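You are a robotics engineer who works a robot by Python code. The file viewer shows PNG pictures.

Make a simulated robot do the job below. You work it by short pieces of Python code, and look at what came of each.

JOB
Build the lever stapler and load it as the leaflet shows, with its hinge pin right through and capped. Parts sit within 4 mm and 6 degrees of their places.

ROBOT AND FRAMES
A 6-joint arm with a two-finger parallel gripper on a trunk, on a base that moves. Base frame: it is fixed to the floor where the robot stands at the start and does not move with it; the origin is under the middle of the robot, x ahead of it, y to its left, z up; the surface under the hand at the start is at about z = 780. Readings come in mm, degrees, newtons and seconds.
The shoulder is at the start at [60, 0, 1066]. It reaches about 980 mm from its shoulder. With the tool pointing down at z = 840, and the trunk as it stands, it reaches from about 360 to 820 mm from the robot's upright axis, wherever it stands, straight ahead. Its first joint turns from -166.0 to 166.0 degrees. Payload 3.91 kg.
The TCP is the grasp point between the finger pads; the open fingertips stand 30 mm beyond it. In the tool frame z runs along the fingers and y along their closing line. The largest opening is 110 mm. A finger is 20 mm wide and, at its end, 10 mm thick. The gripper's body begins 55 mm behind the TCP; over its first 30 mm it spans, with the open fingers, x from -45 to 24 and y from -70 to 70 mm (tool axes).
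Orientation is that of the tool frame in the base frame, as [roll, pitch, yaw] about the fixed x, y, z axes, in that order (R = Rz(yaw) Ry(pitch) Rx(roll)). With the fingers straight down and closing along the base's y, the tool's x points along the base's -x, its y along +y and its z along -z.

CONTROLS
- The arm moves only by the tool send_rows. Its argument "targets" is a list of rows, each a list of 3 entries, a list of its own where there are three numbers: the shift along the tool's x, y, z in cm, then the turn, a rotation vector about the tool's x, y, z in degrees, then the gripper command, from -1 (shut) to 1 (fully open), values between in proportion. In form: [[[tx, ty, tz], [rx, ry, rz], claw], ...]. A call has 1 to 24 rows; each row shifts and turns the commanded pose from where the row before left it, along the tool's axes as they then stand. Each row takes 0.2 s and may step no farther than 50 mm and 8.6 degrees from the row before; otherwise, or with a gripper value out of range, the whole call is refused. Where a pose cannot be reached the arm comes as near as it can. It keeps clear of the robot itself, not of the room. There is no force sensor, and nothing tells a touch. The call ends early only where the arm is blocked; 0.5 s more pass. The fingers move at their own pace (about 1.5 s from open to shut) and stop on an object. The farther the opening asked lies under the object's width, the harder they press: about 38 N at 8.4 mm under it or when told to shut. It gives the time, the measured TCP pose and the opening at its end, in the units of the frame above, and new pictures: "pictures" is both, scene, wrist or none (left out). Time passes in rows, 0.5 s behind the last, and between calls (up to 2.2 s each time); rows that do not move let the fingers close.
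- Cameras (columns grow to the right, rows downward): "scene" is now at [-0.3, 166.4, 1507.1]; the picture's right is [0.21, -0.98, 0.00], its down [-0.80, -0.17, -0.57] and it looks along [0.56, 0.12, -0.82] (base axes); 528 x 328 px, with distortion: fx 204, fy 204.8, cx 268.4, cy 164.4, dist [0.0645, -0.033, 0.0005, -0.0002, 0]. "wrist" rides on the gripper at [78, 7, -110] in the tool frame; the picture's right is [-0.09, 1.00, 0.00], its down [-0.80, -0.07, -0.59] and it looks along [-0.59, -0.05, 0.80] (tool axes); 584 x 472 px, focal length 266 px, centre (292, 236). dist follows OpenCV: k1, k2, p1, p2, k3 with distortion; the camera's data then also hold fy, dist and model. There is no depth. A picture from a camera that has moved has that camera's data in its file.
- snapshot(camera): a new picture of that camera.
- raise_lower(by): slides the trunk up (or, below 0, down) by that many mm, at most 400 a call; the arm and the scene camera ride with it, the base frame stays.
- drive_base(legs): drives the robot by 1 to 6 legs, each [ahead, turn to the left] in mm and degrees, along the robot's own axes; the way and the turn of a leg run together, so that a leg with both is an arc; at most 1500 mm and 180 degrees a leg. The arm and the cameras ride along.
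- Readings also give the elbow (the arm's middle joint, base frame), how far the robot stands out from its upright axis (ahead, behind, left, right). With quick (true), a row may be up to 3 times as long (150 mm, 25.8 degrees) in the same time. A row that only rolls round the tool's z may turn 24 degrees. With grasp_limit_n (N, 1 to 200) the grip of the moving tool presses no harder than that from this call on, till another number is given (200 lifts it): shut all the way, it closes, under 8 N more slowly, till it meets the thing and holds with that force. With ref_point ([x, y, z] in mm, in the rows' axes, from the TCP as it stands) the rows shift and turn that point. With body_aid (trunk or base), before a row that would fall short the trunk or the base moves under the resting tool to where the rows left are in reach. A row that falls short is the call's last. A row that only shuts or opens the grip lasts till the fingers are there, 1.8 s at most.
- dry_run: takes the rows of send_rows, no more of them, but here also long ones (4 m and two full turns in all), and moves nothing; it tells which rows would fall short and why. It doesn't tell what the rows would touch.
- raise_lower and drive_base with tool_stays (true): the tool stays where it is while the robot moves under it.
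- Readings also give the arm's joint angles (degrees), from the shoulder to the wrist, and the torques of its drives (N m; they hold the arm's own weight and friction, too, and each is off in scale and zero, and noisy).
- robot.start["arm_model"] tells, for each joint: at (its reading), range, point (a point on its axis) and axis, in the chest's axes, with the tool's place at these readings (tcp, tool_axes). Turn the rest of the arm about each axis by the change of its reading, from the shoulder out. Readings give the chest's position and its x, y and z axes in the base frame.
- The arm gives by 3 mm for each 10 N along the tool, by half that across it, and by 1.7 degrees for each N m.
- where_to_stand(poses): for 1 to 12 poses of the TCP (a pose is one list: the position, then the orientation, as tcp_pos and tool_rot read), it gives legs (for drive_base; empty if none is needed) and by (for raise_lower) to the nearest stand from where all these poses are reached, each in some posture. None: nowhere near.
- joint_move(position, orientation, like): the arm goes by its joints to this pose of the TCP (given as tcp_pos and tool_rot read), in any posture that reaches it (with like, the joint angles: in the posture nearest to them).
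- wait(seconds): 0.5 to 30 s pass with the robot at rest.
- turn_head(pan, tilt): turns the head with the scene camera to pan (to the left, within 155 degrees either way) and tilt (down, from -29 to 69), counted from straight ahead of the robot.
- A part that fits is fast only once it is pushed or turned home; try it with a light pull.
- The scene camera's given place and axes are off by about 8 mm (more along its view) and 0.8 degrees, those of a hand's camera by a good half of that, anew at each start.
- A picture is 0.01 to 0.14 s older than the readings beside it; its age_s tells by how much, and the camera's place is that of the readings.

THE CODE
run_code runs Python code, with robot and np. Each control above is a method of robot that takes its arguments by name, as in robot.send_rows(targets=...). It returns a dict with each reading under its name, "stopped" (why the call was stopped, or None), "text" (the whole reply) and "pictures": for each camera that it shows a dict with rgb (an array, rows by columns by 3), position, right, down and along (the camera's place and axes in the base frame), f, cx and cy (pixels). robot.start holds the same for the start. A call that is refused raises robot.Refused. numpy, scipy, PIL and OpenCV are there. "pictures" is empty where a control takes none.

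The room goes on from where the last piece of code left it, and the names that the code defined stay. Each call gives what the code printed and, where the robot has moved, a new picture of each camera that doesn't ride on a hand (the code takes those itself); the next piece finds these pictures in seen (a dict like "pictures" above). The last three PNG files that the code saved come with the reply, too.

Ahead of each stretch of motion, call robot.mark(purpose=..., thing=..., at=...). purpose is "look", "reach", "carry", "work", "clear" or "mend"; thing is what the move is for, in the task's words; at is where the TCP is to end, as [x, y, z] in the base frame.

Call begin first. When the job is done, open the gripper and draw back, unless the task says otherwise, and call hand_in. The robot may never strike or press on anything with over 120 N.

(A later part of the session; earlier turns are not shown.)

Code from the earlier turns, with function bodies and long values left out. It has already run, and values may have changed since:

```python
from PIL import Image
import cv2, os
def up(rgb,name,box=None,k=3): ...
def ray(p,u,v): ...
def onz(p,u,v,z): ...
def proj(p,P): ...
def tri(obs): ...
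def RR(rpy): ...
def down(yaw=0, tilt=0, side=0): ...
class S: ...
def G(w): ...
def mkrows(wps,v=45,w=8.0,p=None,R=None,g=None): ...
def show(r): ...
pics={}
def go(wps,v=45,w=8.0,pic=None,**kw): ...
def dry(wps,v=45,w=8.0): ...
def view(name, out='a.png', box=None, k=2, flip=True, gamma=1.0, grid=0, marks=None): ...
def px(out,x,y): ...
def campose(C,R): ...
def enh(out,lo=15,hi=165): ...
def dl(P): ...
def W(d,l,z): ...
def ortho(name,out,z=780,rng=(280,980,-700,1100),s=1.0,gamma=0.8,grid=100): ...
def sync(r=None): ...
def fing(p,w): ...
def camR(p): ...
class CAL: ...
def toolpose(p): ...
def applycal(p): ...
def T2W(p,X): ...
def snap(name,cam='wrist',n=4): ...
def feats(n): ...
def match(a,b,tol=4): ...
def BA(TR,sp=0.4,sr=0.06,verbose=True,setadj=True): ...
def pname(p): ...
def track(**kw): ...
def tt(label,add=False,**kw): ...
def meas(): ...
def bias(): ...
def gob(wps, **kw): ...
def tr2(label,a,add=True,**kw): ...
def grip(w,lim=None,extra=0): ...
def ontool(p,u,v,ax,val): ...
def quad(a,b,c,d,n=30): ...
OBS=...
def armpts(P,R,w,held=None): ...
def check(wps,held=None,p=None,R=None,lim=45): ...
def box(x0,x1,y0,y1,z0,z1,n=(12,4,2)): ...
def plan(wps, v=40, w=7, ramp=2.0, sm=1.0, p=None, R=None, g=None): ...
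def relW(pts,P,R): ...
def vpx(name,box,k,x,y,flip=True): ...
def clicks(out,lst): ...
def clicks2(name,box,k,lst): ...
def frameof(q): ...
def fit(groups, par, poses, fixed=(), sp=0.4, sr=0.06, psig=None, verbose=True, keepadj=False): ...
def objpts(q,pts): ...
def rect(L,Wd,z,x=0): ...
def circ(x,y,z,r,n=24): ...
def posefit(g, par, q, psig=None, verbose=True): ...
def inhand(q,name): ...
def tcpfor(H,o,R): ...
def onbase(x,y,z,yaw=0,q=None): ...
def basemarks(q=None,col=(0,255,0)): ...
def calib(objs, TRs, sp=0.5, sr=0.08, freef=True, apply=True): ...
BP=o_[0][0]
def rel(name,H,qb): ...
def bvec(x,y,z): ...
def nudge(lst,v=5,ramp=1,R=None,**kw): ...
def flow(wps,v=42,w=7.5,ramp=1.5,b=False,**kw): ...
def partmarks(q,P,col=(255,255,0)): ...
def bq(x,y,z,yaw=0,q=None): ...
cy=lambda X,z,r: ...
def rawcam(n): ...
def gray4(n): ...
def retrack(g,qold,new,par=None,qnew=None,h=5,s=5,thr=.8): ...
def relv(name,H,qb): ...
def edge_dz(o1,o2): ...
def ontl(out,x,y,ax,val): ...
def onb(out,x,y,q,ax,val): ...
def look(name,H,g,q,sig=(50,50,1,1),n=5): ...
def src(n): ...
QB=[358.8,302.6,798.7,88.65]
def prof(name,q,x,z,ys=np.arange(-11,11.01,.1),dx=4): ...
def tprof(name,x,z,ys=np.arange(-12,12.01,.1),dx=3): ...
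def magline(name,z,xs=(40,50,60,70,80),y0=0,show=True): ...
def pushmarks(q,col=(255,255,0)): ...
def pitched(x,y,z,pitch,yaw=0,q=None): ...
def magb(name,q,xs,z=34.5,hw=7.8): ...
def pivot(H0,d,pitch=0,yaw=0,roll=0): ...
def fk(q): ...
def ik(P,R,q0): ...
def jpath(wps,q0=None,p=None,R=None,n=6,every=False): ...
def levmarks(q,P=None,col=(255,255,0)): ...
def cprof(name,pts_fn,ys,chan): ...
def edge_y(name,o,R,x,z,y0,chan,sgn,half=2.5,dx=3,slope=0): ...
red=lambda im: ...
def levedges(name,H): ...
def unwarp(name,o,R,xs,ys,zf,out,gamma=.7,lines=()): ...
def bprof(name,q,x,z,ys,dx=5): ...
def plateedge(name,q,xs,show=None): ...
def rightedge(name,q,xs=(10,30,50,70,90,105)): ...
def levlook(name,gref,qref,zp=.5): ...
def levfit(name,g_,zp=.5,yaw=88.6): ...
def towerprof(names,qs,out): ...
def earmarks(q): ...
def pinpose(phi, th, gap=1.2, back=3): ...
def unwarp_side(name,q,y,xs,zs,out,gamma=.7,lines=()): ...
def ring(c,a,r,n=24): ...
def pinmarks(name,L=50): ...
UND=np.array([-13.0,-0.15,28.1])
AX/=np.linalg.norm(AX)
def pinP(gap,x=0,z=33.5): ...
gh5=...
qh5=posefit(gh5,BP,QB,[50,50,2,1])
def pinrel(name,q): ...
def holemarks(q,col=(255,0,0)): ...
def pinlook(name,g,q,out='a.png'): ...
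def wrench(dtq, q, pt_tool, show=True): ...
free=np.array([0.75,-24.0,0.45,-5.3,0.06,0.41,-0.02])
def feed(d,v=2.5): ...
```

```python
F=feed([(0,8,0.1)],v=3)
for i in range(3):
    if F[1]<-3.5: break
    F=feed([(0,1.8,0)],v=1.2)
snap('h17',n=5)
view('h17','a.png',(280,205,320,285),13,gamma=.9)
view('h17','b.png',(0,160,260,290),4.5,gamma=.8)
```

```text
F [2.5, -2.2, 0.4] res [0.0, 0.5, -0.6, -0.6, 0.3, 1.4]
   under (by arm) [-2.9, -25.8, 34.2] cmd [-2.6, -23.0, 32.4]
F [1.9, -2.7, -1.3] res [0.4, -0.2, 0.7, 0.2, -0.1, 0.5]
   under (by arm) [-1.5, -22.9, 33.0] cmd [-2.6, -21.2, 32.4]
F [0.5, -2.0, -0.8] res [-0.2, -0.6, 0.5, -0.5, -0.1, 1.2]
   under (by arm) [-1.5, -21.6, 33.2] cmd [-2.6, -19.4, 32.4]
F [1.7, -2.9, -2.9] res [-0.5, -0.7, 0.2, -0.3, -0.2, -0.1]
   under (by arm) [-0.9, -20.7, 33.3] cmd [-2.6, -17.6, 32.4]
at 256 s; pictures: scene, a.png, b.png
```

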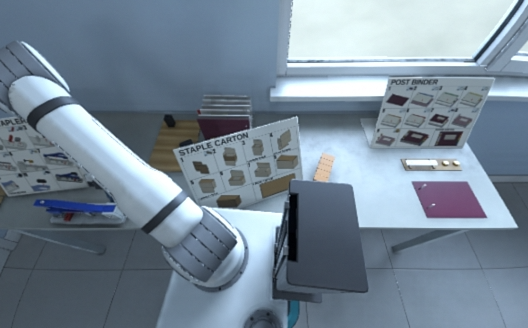

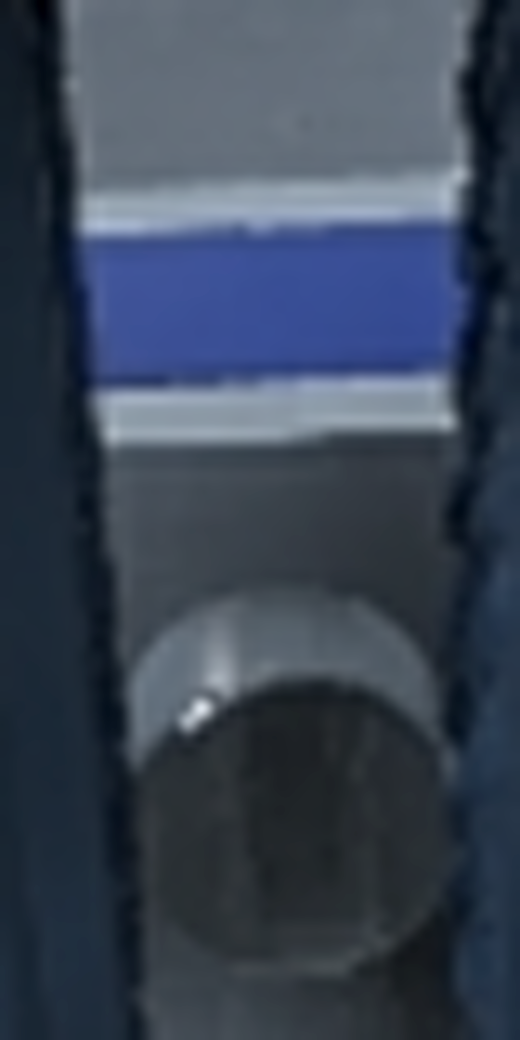

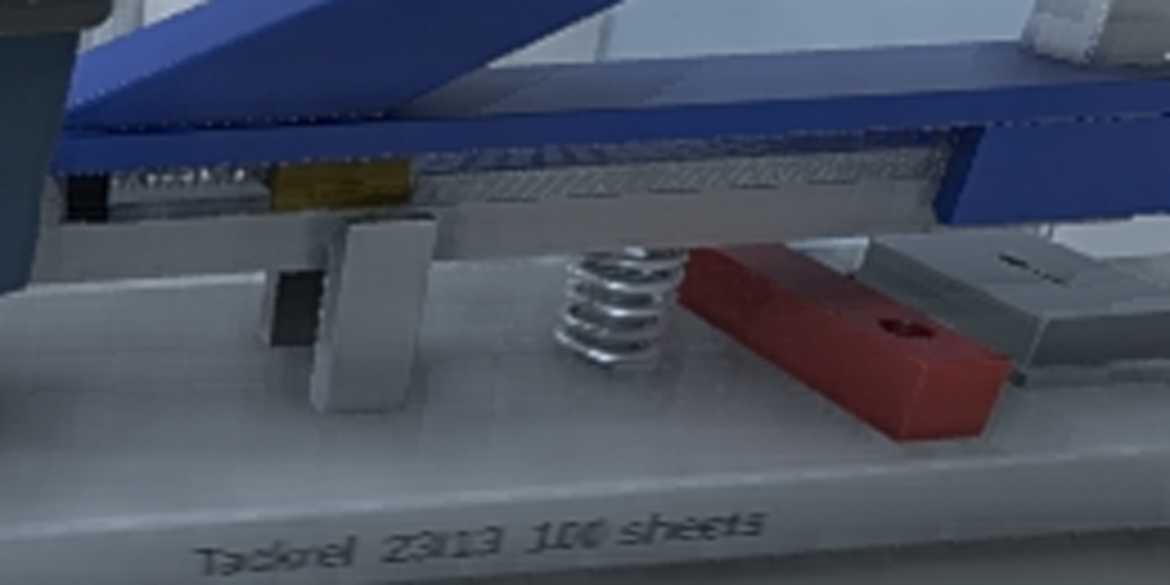

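```python
gh17=clicks('b.png',[('px0,-po,ph',349,224),('px1,-po,ph',436,220),('px0,-po,0',325,412),('px1,-po,0',406,407),('gx-6.8,-32.6,0',899,441),('gx+6.8,-32.6,0',982,435),('gx+6.8,-32.6,13.4',1009,357),('gx,-21.95,13.4',907,327),('px0,pi,0',274,346)])
gh16=clicks2('h16',(0,160,260,290),4.5,[('px0,-po,ph',314,199),('px1,-po,ph',399,195),('px0,-po,0',294,381),('px1,-po,0',373,377),('gx-6.8,-32.6,0',838,405),('gx+6.8,-32.6,0',917,399),('gx+6.8,-32.6,13.4',941,323),('gx,-21.95,13.4',844,297),('px0,pi,0',246,320)])
def towery(name,q,z=48.8):
    # y of the tower's top edges as seen between the fingers
    o,R=frameof(q); ys=np.arange(-32,32,.1); v=np.mean([cprof(name,lambda ys:o+R.apply([[x,y,z] for y in ys]),ys,lambda im:im[...,0]) for x in np.arange(-4,4.1,.5)],0); d=np.gradient(cv2.GaussianBlur(v[None],(0,0),5)[0])
    out=[]
    for y0,s in [(-21,1),(-13,-1),(13,1),(21,-1)]:
        m=np.abs(ys-y0)<4.5; out.append(round(ys[m][(s*d[m]).argmax()],1))
    print(name,'tower edges',out)
for n,g in [('h5',gh5),('h16',gh16),('h17',gh17)]:
    q=posefit(g,BP,QB,[50,50,1.5,1]); pinrel(n,q); towery(n,q)
qh17=q
```

```text
pose [359.66, 300.96, 798.9, 88.81] rms 0.27 []
under [1.46, -81.48, 35.29] tip [1.89, -30.48, 35.14] at wall [1.97, -21.04, 35.12] yaw -0.48 pitch -0.16
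h5 tower edges [np.float64(-20.1), np.float64(-11.5), np.float64(13.9), np.float64(21.6)]
pose [361.07, 300.25, 799.82, 89.14] rms 0.39 [('px0,-po,ph', [-0.9, 0.3])]
under [0.18, -30.39, 33.36] tip [0.64, 20.6, 33.66] at wall [0.27, -21.04, 33.42] yaw -0.52 pitch 0.34
h16 tower edges [np.float64(-20.0), np.float64(-11.7), np.float64(14.0), np.float64(22.6)]
pose [359.48, 302.07, 798.9, 88.81] rms 0.51 [('px0,-po,ph', [-0.9, 0.4]), ('px1,-po,ph', [-1.0, 0.8]), ('px0,pi,0', [0.9, 0.2])]
under [-0.43, -19.98, 33.12] tip [-0.12, 31.02, 33.08] at wall [-0.44, -21.04, 33.12] yaw -0.36 pitch -0.04
h17 tower edges [np.float64(-20.5), np.float64(-12.5), np.float64(13.4), np.float64(21.9)]
at 256 s; pictures: none, as the robot has not moved
```

```python
F=feed([(0.2,-3.8,-0.2)],v=1.3)
snap('h18',n=5)
g_=retrack(gh17,qh17,'h18',thr=.7); q_=posefit(g_,BP,qh17,[50,50,1.5,1]); pinrel('h18',q_); towery('h18',q_)
view('h18','a.png',(280,205,320,285),13,gamma=.9)
```

```text
F [0.5, 1.5, -2.9] res [-0.4, -0.6, 0.2, -0.6, -0.0, 1.2]
   under (by arm) [-1.4, -22.4, 34.1] cmd [-2.4, -21.4, 32.2]
tracked 8 of 9
pose [357.63, 301.69, 798.98, 88.36] rms 0.37 []
under [-0.34, -23.57, 33.79] tip [-0.68, 27.43, 33.89] at wall [-0.36, -21.04, 33.8] yaw 0.39 pitch 0.11
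h18 tower edges [np.float64(-20.1), np.float64(-12.0), np.float64(13.7), np.float64(22.7)]
at 257 s; pictures: scene, a.png
```

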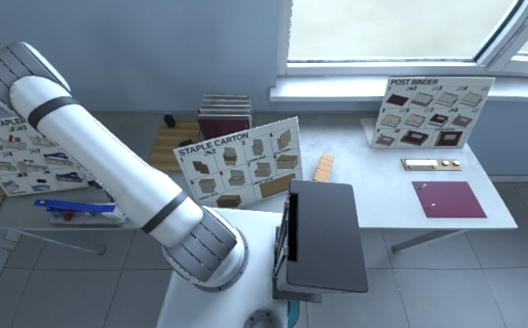

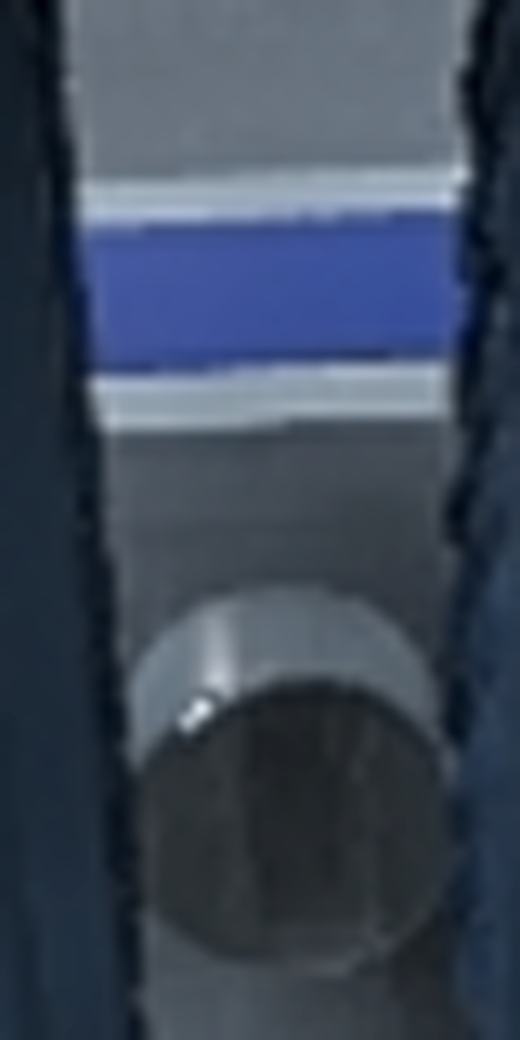

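```python
F=feed([(0.1,4.6,-0.5)],v=1.8)
for i in range(3):
    if F[1]<-5: break
    F=feed([(0,1.2,0)],v=1.0)
snap('h19',n=5)
g_=retrack(gh17,qh17,'h19',thr=.7); q_=posefit(g_,BP,qh17,[50,50,1.5,1]); pinrel('h19',q_); towery('h19',q_)
view('h19','a.png',(280,205,320,285),13,gamma=.9)
```

```text
F [-0.3, -2.4, -0.9] res [-0.1, -0.6, 0.5, -0.5, -0.1, 1.3]
   under (by arm) [-1.8, -19.3, 33.3] cmd [-2.3, -16.8, 31.7]
F [-0.3, -3.6, -0.7] res [-0.6, -0.5, -0.1, -0.9, -0.0, 1.2]
   under (by arm) [-0.8, -18.9, 33.3] cmd [-2.3, -15.6, 31.7]
F [1.5, -6.3, 1.9] res [1.2, 1.7, -0.6, 0.7, 0.5, 0.2]
   under (by arm) [-1.4, -18.5, 32.1] cmd [-2.3, -14.4, 31.7]
tracked 8 of 9
pose [357.22, 301.8, 797.46, 88.31] rms 0.51 [('px0,-po,ph', [-1.0, 0.6]), ('px1,-po,ph', [-1.1, 0.8])]
under [-0.44, -20.04, 33.31] tip [-0.73, 30.96, 33.4] at wall [-0.43, -21.04, 33.31] yaw 0.32 pitch 0.10
h19 tower edges [np.float64(-20.8), np.float64(-13.0), np.float64(13.4), np.float64(21.9)]
at 259 s; pictures: scene, a.png
```

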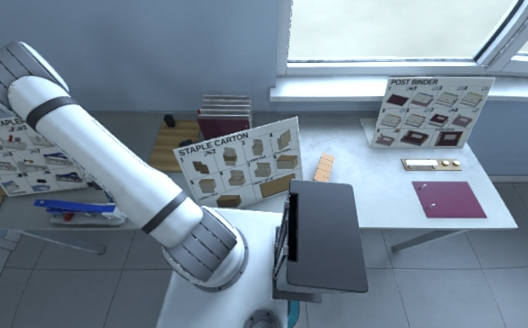

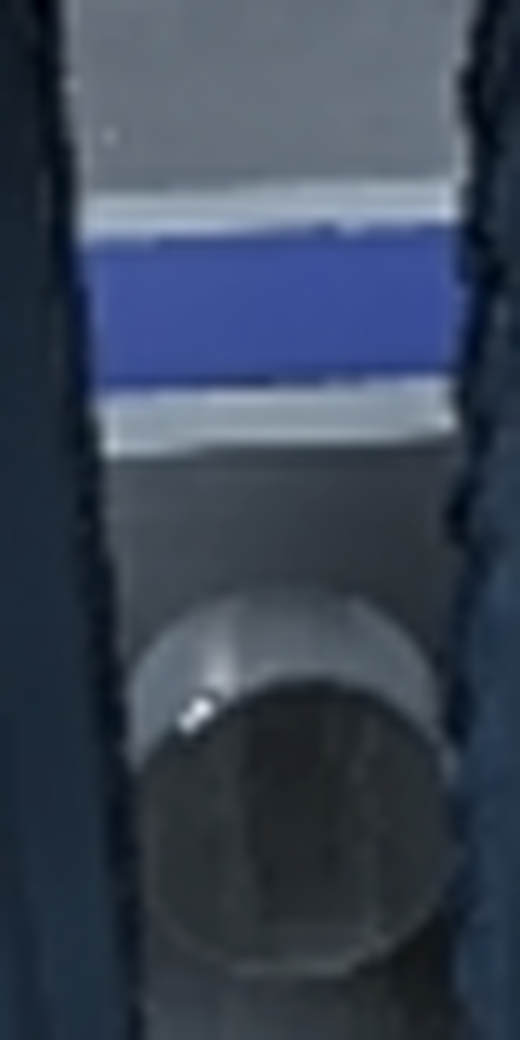

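```python
gh19=g_; qh19=q_
F=feed([(0,-4.0,0.1)],v=1.4)
snap('h20',n=5)
g_=retrack(gh19,qh19,'h20',thr=.7); q_=posefit(g_,BP,qh19,[50,50,1.5,1]); pinrel('h20',q_); towery('h20',q_)
view('h20','a.png',(280,205,320,285),13,gamma=.9)
print(np.round(np.array([x[1:3] for x in g_])-np.array([x[1:3] for x in gh19 if x[3] in [y[3] for y in g_]]),2).tolist())
```

```text
F [0.6, 0.4, -1.3] res [1.2, 2.0, -0.9, 0.1, 0.8, 1.7]
   under (by arm) [-1.5, -19.8, 33.2] cmd [-2.3, -18.4, 31.8]
tracked 8 of 8
pose [357.45, 301.49, 798.6, 88.49] rms 0.6 [('px0,-po,ph', [-1.4, 0.5]), ('px1,-po,ph', [-1.4, 0.5])]
under [-0.35, -21.11, 33.33] tip [-0.62, 29.89, 33.43] at wall [-0.35, -21.04, 33.33] yaw 0.30 pitch 0.12
h20 tower edges [np.float64(-20.5), np.float64(-12.5), np.float64(13.5), np.float64(22.1)]
[[1.2, 0.78], [1.19, 0.94], [0.11, 0.92], [1.07, 0.8], [1.31, 1.0], [1.34, 1.12], [1.73, 0.9], [0.87, 0.3]]
at 260 s; pictures: scene, a.png
```

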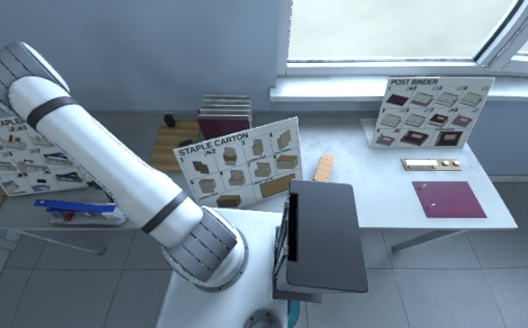

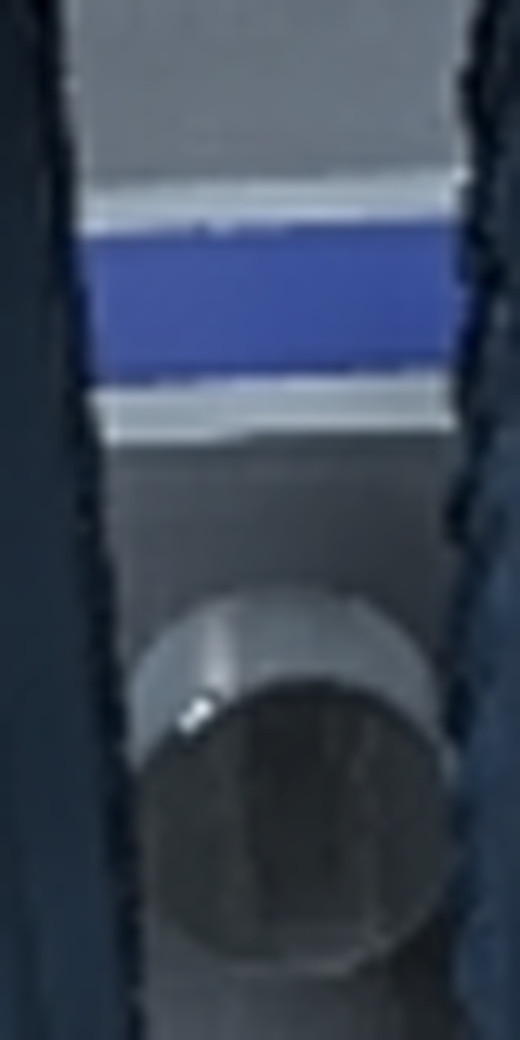

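```python
F=feed([(0,2.8,0)],v=1.4)
snap('h21',n=5)
g_=retrack(gh19,qh19,'h21',thr=.7); q_=posefit(g_,BP,qh19,[50,50,1.5,1]); pinrel('h21',q_); towery('h21',q_)
view('v1','a.png',(165,150,220,200),18,gamma=.55)
view('k2','b.png',(475,212,520,252),22,gamma=.55)
view('L2','c.png',(420,0,560,112),8,gamma=.7)
```

```text
F [-0.6, -2.2, -0.5] res [-0.3, -0.6, 0.4, -0.4, -0.1, 0.7]
   under (by arm) [-0.7, -18.9, 33.5] cmd [-2.3, -15.6, 31.8]
tracked 8 of 8
pose [356.72, 302.12, 798.49, 88.12] rms 0.44 [('px0,-po,ph', [-0.9, 0.3]), ('px1,-po,ph', [-1.0, 0.5])]
under [0.04, -20.92, 33.75] tip [-0.5, 30.07, 33.9] at wall [0.04, -21.04, 33.74] yaw 0.61 pitch 0.17
h21 tower edges [np.float64(-20.3), np.float64(-12.2), np.float64(14.3), np.float64(23.0)]
at 261 s; pictures: scene, a.png, b.png, c.png
```

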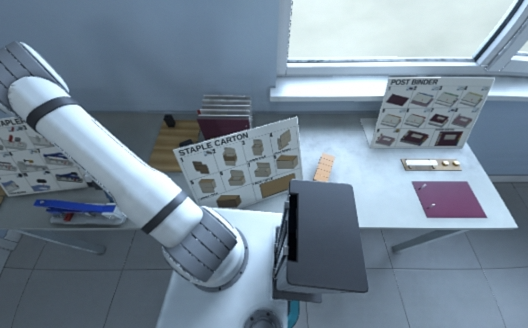

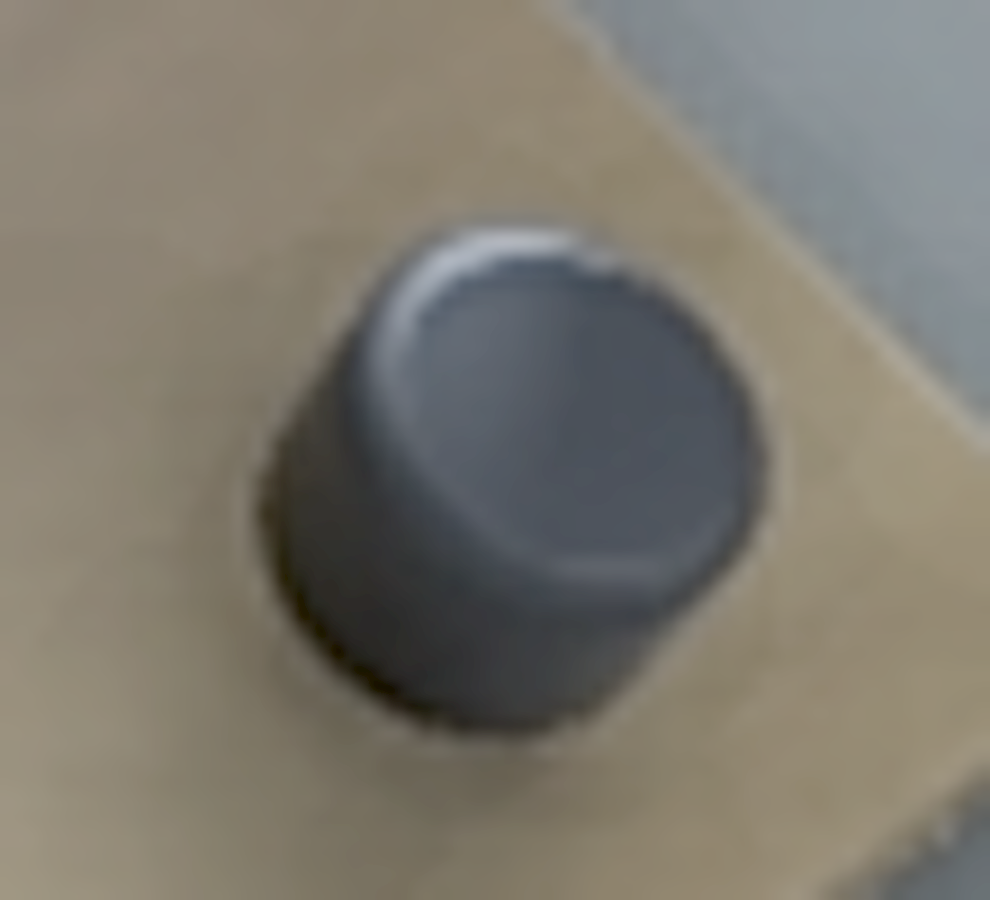

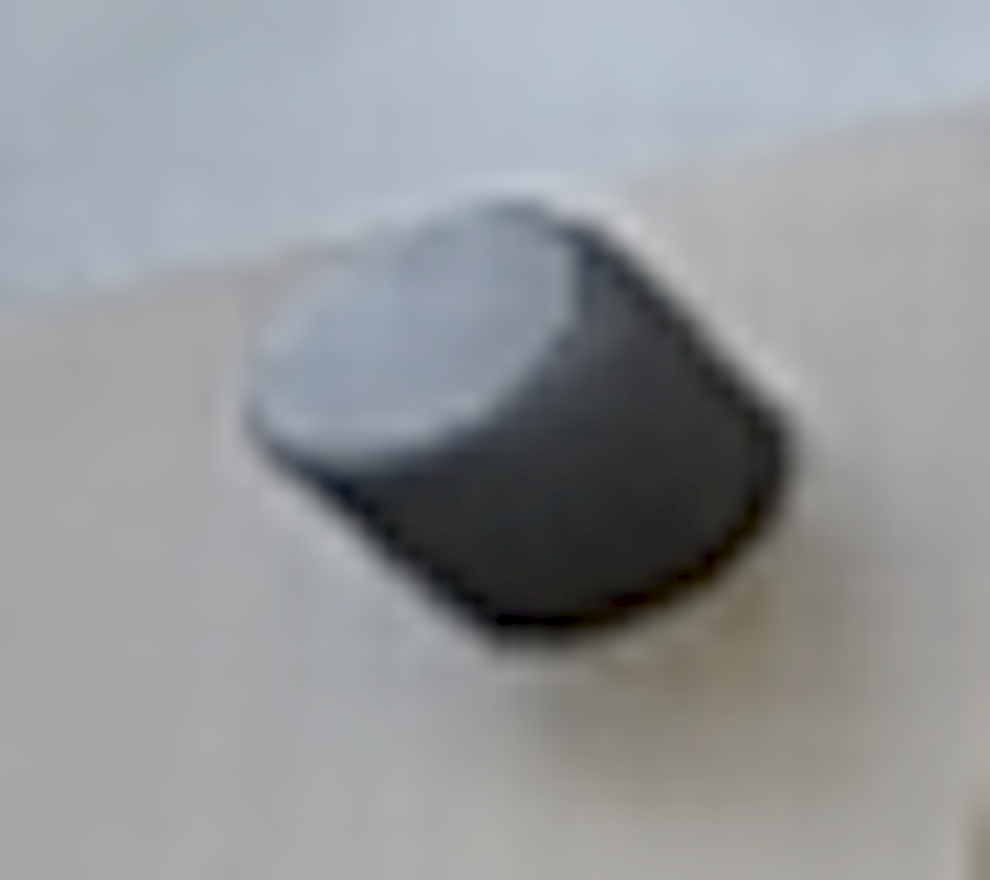

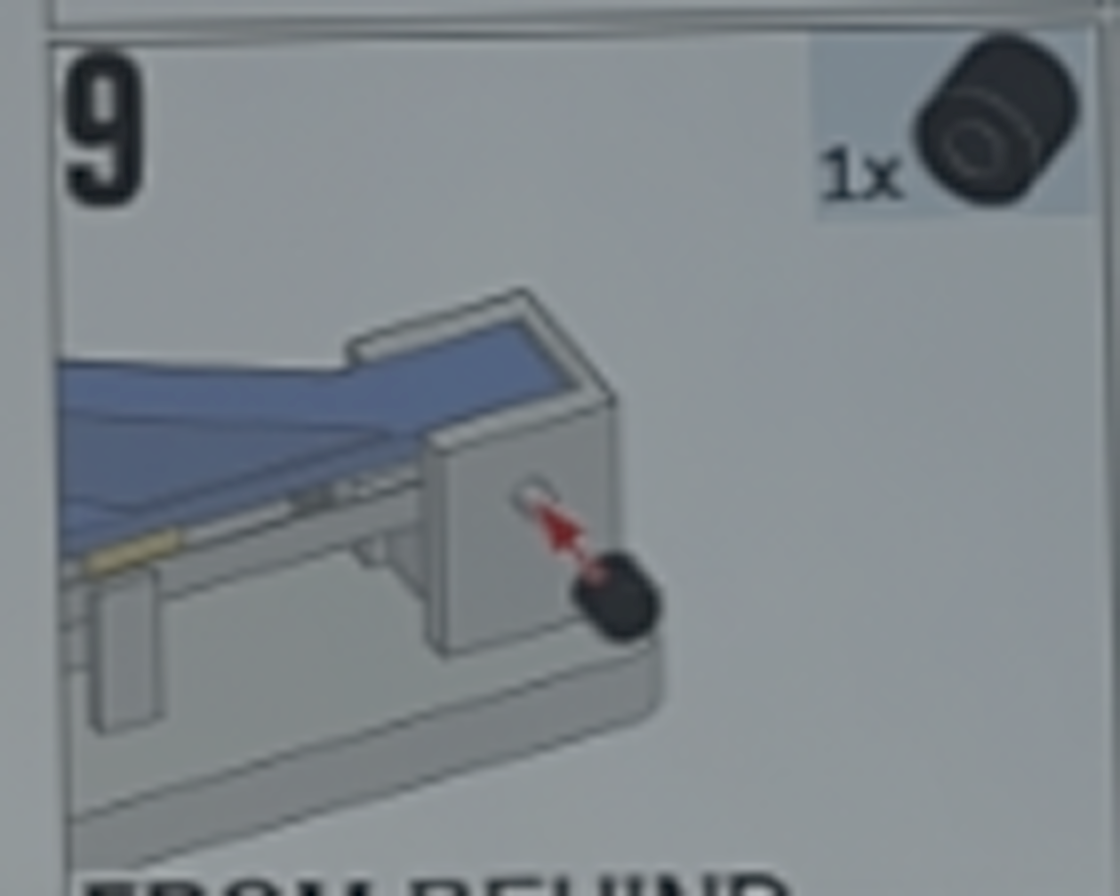

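```python
view('L2','a.png',box=(140,0,440,230),k=4,flip=False)
view('v1','b.png',k=2)
view('k2','c.png',k=2)
for n in ['L2','v1','k2','a1','u1','t1','o3','o2']:
    print(n, np.round(dl(pics[n]['position'])), np.round(dl(pics[n]['along']),2))
```

```text
L2 [ 384.  558. 1043.] [ 0.9  0.1 -0.5]
v1 [539. 191. 956.] [ 0.5 -0.3 -0.8]
k2 [426. 292. 991.] [-0.2 -0.6 -0.8]
a1 [646. 189. 964.] [ 0.6  0.2 -0.8]
u1 [752.  95. 951.] [ 0.2  0.6 -0.8]
t1 [667. 148. 951.] [ 0.1  0.6 -0.8]
o3 [ 457.  521. 1248.] [ 0.7 -0.1 -0.8]
o2 [ 451.  525. 1248.] [ 0.7 -0.1 -0.8]
at 261 s; pictures: a.png, b.png, c.png
```

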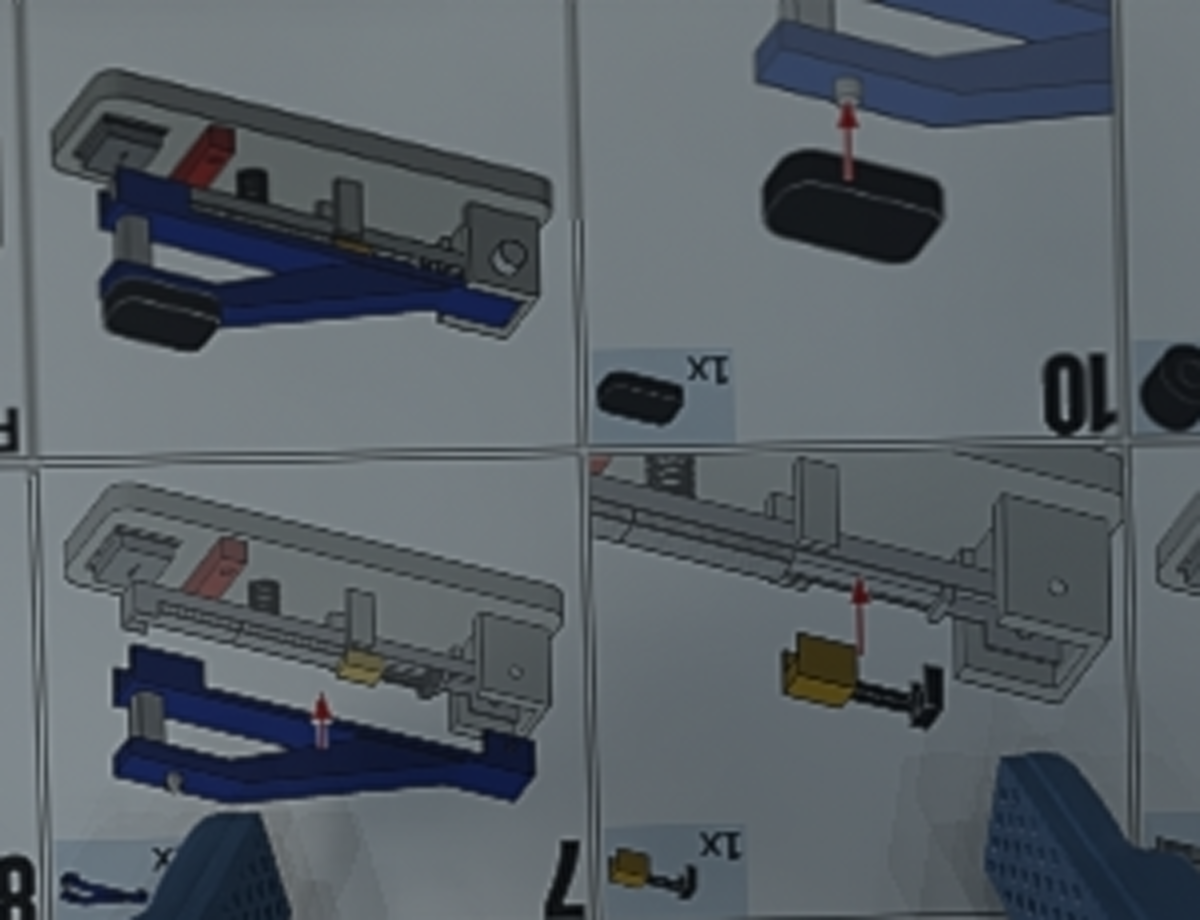

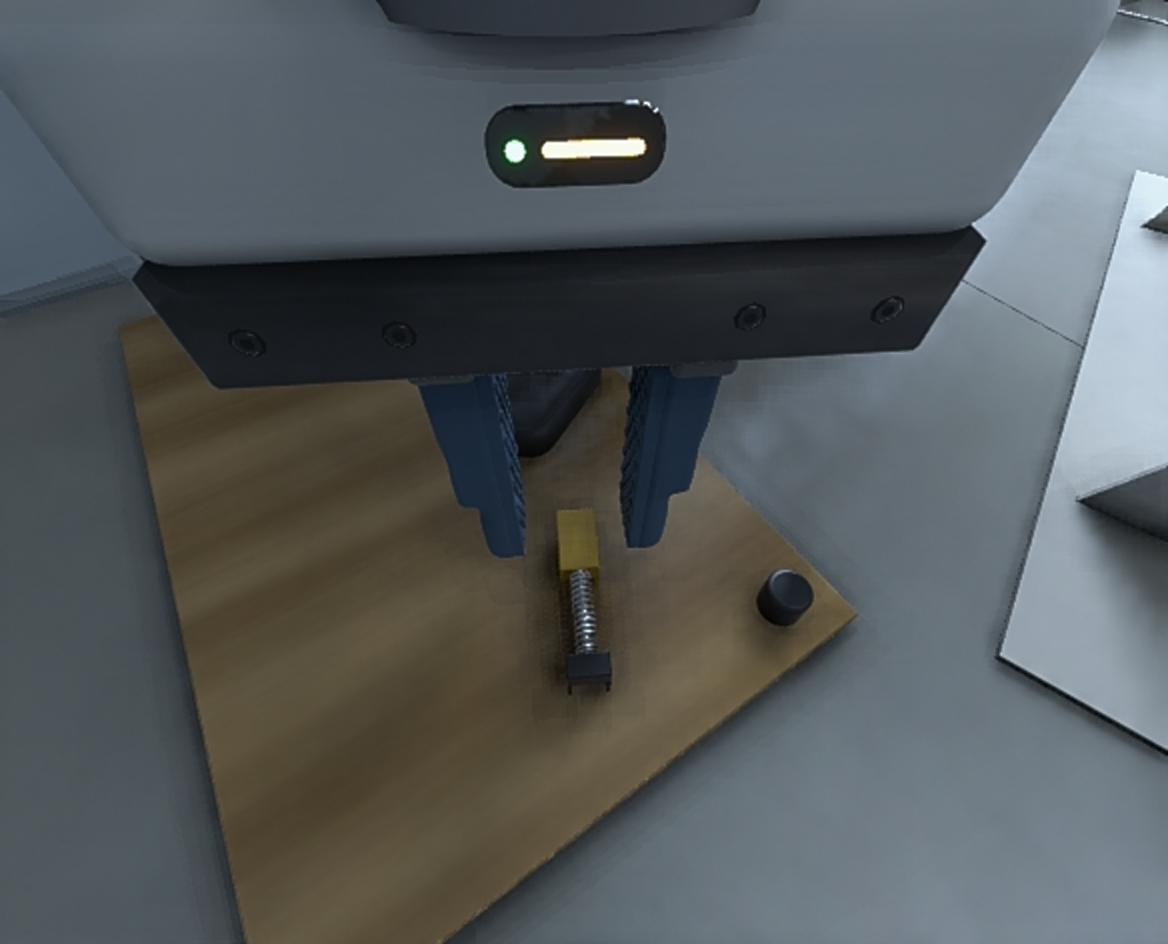

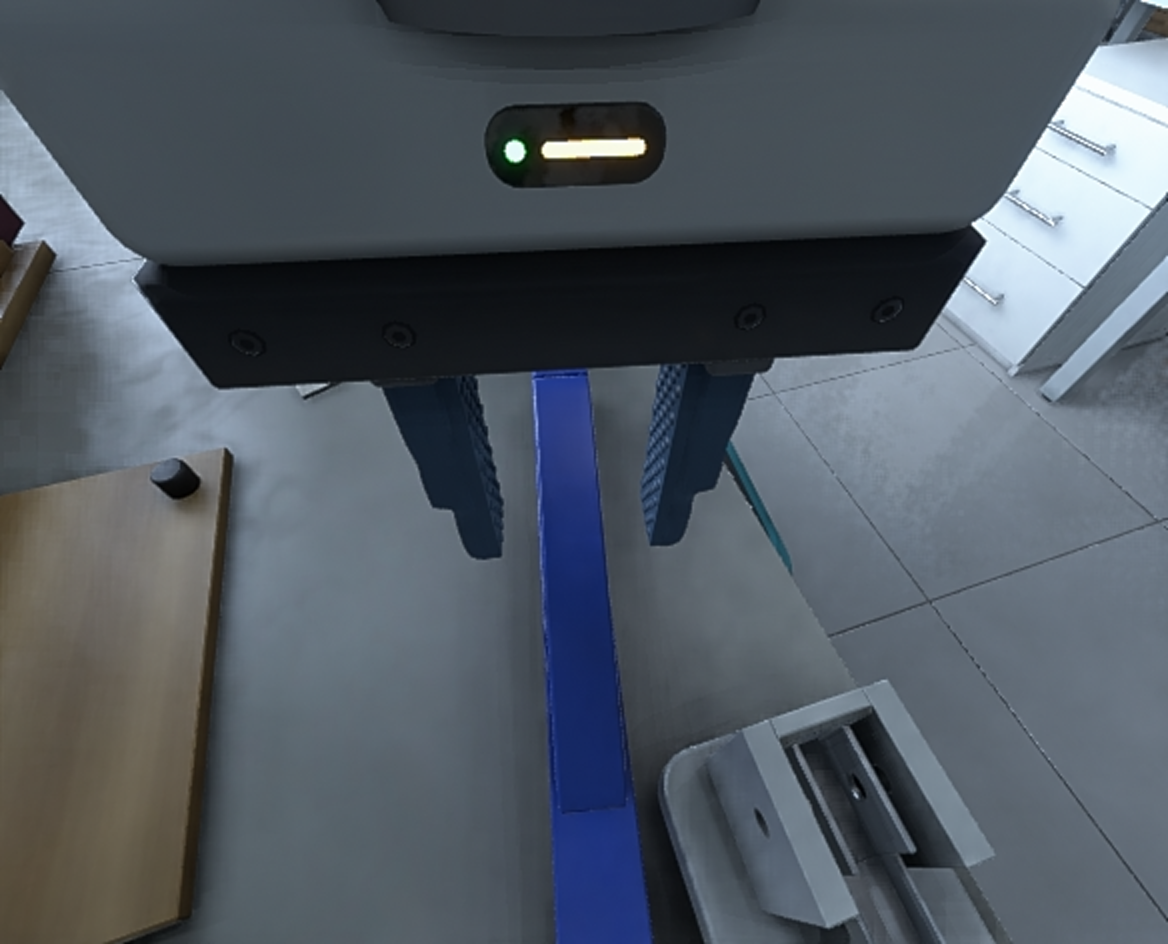

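```python
view('L2','a.png',box=(400,0,584,130),k=6,flip=True,gamma=.7)
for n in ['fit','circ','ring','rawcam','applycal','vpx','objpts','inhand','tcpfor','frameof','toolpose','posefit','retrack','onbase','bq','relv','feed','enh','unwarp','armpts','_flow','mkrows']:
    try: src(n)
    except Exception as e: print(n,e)
print(OBS.keys())
```

```text
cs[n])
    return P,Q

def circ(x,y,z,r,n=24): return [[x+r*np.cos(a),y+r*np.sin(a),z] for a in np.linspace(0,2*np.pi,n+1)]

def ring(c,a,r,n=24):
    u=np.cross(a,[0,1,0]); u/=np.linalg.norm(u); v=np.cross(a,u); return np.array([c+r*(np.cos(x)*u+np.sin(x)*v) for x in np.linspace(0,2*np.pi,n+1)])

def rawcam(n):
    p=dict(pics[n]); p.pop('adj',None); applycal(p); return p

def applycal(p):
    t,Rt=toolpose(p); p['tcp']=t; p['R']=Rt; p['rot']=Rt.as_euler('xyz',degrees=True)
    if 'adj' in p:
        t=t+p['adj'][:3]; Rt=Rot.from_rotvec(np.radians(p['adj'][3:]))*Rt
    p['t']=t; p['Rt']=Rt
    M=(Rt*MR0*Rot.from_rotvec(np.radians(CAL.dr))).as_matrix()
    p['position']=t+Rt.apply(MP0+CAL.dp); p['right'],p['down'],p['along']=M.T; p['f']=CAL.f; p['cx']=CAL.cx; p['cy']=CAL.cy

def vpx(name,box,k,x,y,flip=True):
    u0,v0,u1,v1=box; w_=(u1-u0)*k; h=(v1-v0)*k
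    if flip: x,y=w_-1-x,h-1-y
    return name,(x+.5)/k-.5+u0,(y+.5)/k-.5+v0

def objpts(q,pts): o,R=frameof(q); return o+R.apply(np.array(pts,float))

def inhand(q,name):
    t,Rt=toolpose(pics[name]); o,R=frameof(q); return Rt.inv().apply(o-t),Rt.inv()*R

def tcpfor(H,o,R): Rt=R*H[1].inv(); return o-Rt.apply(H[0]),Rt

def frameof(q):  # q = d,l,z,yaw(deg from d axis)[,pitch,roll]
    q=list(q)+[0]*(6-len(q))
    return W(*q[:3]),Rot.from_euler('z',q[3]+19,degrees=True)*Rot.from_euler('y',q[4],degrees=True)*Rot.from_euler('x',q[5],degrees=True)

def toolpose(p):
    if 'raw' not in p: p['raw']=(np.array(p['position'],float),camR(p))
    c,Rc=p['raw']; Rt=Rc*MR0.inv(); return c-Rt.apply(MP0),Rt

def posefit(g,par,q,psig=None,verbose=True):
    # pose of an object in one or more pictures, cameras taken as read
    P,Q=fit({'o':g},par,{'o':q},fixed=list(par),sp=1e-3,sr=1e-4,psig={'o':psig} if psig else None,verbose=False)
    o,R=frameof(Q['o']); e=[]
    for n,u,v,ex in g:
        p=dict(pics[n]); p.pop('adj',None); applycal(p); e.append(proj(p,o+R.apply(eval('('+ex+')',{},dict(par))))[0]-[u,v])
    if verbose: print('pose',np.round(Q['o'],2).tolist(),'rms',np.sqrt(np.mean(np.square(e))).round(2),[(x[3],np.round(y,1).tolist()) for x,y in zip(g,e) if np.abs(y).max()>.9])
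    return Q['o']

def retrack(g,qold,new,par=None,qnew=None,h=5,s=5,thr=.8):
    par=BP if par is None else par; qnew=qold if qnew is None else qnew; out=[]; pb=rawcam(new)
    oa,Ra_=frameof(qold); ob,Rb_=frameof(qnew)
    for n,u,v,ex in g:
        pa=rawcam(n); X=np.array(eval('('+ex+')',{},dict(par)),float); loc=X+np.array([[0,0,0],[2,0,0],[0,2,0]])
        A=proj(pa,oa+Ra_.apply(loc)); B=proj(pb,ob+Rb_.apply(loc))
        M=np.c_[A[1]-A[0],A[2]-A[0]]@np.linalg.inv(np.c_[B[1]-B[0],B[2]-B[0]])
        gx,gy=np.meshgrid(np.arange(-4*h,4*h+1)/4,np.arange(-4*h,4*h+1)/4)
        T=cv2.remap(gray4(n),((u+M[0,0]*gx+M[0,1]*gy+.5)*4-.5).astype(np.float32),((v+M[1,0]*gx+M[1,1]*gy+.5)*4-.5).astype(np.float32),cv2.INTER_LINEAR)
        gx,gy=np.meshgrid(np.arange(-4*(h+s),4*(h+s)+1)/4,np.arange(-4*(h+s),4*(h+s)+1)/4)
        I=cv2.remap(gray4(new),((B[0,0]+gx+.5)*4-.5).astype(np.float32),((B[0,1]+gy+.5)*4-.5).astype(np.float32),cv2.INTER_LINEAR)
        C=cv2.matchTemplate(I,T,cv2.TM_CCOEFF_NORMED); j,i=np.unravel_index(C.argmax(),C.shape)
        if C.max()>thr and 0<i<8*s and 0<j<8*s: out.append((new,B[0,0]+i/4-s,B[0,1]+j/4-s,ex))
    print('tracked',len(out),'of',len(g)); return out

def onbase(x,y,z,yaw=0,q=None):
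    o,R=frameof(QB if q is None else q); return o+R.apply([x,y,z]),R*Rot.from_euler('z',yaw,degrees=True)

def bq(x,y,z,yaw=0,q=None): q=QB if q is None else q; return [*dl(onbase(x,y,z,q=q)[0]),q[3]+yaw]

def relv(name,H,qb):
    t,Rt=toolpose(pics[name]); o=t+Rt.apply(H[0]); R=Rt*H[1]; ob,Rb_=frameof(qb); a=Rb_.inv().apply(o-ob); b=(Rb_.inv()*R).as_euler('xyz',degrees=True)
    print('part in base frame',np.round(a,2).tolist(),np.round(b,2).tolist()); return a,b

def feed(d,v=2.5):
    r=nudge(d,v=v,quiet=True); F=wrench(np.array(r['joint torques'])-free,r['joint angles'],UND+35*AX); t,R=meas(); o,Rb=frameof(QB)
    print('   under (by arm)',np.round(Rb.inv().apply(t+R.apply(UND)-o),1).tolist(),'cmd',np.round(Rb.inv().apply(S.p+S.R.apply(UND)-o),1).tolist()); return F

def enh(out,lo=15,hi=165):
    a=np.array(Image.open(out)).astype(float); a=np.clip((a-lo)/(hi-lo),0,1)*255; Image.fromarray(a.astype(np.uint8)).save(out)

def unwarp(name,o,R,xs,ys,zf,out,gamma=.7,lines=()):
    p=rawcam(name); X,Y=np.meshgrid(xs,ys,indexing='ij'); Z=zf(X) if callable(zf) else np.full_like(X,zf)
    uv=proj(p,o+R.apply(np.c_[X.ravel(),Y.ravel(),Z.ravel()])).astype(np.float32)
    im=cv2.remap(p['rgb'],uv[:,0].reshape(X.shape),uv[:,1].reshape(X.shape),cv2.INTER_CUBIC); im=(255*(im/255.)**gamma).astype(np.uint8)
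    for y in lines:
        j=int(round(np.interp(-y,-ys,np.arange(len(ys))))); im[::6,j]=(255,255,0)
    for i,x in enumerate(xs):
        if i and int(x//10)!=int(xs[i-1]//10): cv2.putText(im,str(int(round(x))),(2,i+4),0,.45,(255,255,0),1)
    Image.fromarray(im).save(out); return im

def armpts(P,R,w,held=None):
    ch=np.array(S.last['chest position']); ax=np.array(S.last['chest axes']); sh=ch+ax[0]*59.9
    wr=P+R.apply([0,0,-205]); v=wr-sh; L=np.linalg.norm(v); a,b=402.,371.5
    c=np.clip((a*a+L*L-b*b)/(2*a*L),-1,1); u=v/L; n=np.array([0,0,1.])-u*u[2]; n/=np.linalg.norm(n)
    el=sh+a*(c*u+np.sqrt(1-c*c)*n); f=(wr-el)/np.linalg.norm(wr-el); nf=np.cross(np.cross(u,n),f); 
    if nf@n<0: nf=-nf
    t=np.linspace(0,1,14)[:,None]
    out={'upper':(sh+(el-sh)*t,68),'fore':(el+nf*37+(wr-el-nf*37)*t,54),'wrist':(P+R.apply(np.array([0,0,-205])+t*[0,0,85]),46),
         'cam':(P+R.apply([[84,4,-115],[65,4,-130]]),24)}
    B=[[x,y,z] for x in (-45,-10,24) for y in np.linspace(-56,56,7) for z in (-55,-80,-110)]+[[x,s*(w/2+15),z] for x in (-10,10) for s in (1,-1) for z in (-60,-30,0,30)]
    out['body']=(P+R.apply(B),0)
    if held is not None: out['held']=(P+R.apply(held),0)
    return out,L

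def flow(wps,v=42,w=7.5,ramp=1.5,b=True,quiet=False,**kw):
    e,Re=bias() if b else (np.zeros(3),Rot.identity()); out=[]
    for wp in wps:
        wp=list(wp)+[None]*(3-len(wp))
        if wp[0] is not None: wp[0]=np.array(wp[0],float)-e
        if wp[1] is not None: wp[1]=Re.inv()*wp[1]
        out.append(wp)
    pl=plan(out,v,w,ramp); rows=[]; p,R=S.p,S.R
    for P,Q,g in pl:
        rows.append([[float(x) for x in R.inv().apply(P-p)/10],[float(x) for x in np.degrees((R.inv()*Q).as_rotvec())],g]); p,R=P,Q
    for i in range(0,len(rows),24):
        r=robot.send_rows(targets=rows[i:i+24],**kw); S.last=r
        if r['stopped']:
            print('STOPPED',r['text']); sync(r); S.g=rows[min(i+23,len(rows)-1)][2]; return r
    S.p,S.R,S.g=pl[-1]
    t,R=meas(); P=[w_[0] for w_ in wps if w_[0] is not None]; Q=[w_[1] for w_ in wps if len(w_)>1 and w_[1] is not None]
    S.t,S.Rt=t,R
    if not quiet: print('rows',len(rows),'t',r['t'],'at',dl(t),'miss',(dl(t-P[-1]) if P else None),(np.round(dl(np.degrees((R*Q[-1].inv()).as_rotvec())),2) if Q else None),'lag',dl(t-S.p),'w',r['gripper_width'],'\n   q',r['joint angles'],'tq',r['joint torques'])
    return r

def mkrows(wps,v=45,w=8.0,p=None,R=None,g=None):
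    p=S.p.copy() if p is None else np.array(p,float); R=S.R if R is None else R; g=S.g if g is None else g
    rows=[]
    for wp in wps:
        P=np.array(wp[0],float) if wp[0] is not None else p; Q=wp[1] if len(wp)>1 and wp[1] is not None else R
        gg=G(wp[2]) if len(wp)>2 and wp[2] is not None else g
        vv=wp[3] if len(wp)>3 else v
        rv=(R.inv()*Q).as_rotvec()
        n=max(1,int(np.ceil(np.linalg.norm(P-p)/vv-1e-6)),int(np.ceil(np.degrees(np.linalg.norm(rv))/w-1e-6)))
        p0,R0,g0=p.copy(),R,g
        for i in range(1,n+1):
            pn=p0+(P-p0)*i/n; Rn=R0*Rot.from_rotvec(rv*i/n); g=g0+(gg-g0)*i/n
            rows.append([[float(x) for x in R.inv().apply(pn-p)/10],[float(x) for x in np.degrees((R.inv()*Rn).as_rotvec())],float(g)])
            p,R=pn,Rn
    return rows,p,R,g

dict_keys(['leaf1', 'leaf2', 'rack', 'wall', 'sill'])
at 261 s; pictures: a.png
```

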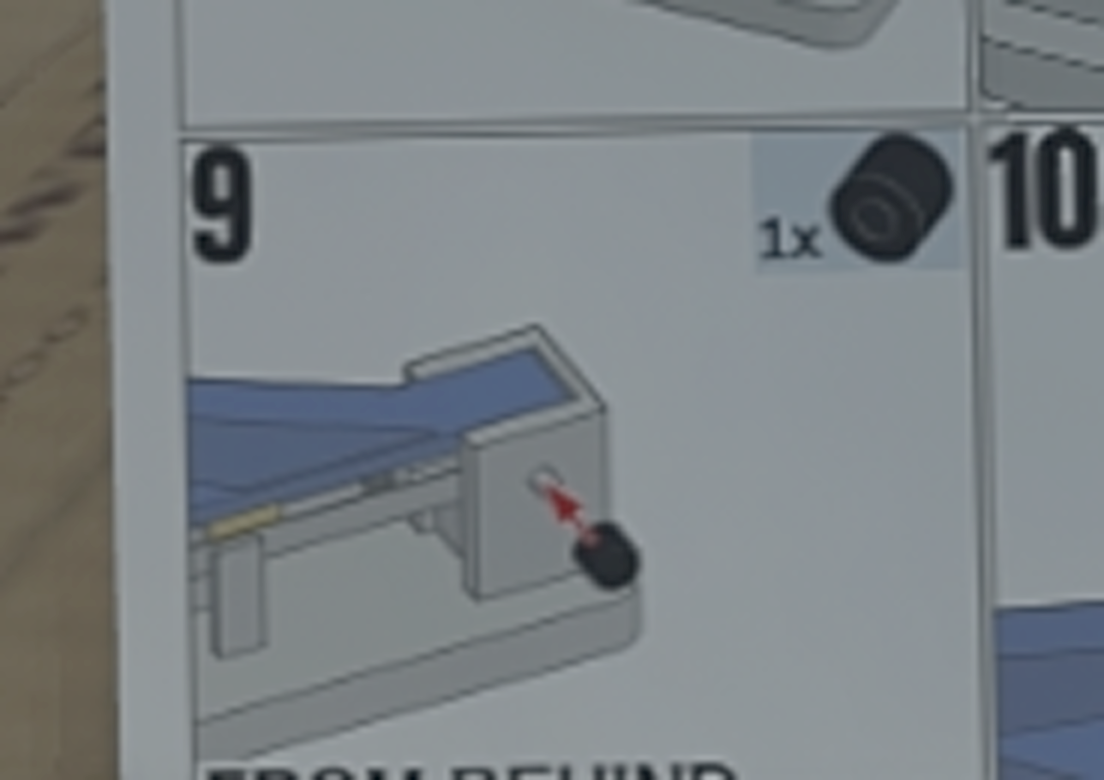

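```python
def sheet(P,names,out,half=26,k=5,cols=6,marks=None,gamma=.7):
    tiles=[]
    for n in names:
        p=rawcam(n); u,v=proj(p,P)[0]; 
        box=(u-half,v-half,u+half,v+half)
        view(p,'tmp_t.png',box=box,k=k,gamma=gamma,marks=marks); a=np.array(Image.open('tmp_t.png'))
        t=np.zeros((2*half*k+6,2*half*k+6,3),np.uint8); t[:a.shape[0],:a.shape[1]]=a[:t.shape[0],:t.shape[1]]
        cv2.putText(t,n,(4,16),0,.55,(255,255,0),1); tiles.append(t)
    while len(tiles)%cols: tiles.append(np.zeros_like(tiles[0]))
    Image.fromarray(np.vstack([np.hstack(tiles[i:i+cols]) for i in range(0,len(tiles),cols)])).save(out)
def seers(P,maxd=330):
    r=[]
    for n,p in pics.items():
        if p['rgb'].shape[0]!=472: continue
        p=rawcam(n); d=P-p['position']
        if d@p['along']<30: continue
        u,v=proj(p,P)[0]
        if 15<u<570 and 12<v<285 and np.linalg.norm(d)<maxd: r.append((round(np.linalg.norm(d)),n))
    return [n for _,n in sorted(r)]
Pc=W(562,98,793); nc=seers(Pc); print(nc); sheet(Pc,nc[:18],'a.png',half=22,k=5)
Pp=W(683,118,794); npd=seers(Pp); print(npd); sheet(Pp,npd[:16],'b.png',half=55,k=3,cols=4)
import os; os.remove('tmp_t.png')
```

```text
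['v2', 'r2', 'v1', 'r1', 'k3', 'k4', 'k2', 'c2']
['a2', 'u2', 'a3', 'u1', 'a1', 'p1', 'v1', 'r2', 'r1']
at 261 s; pictures: a.png, b.png
```

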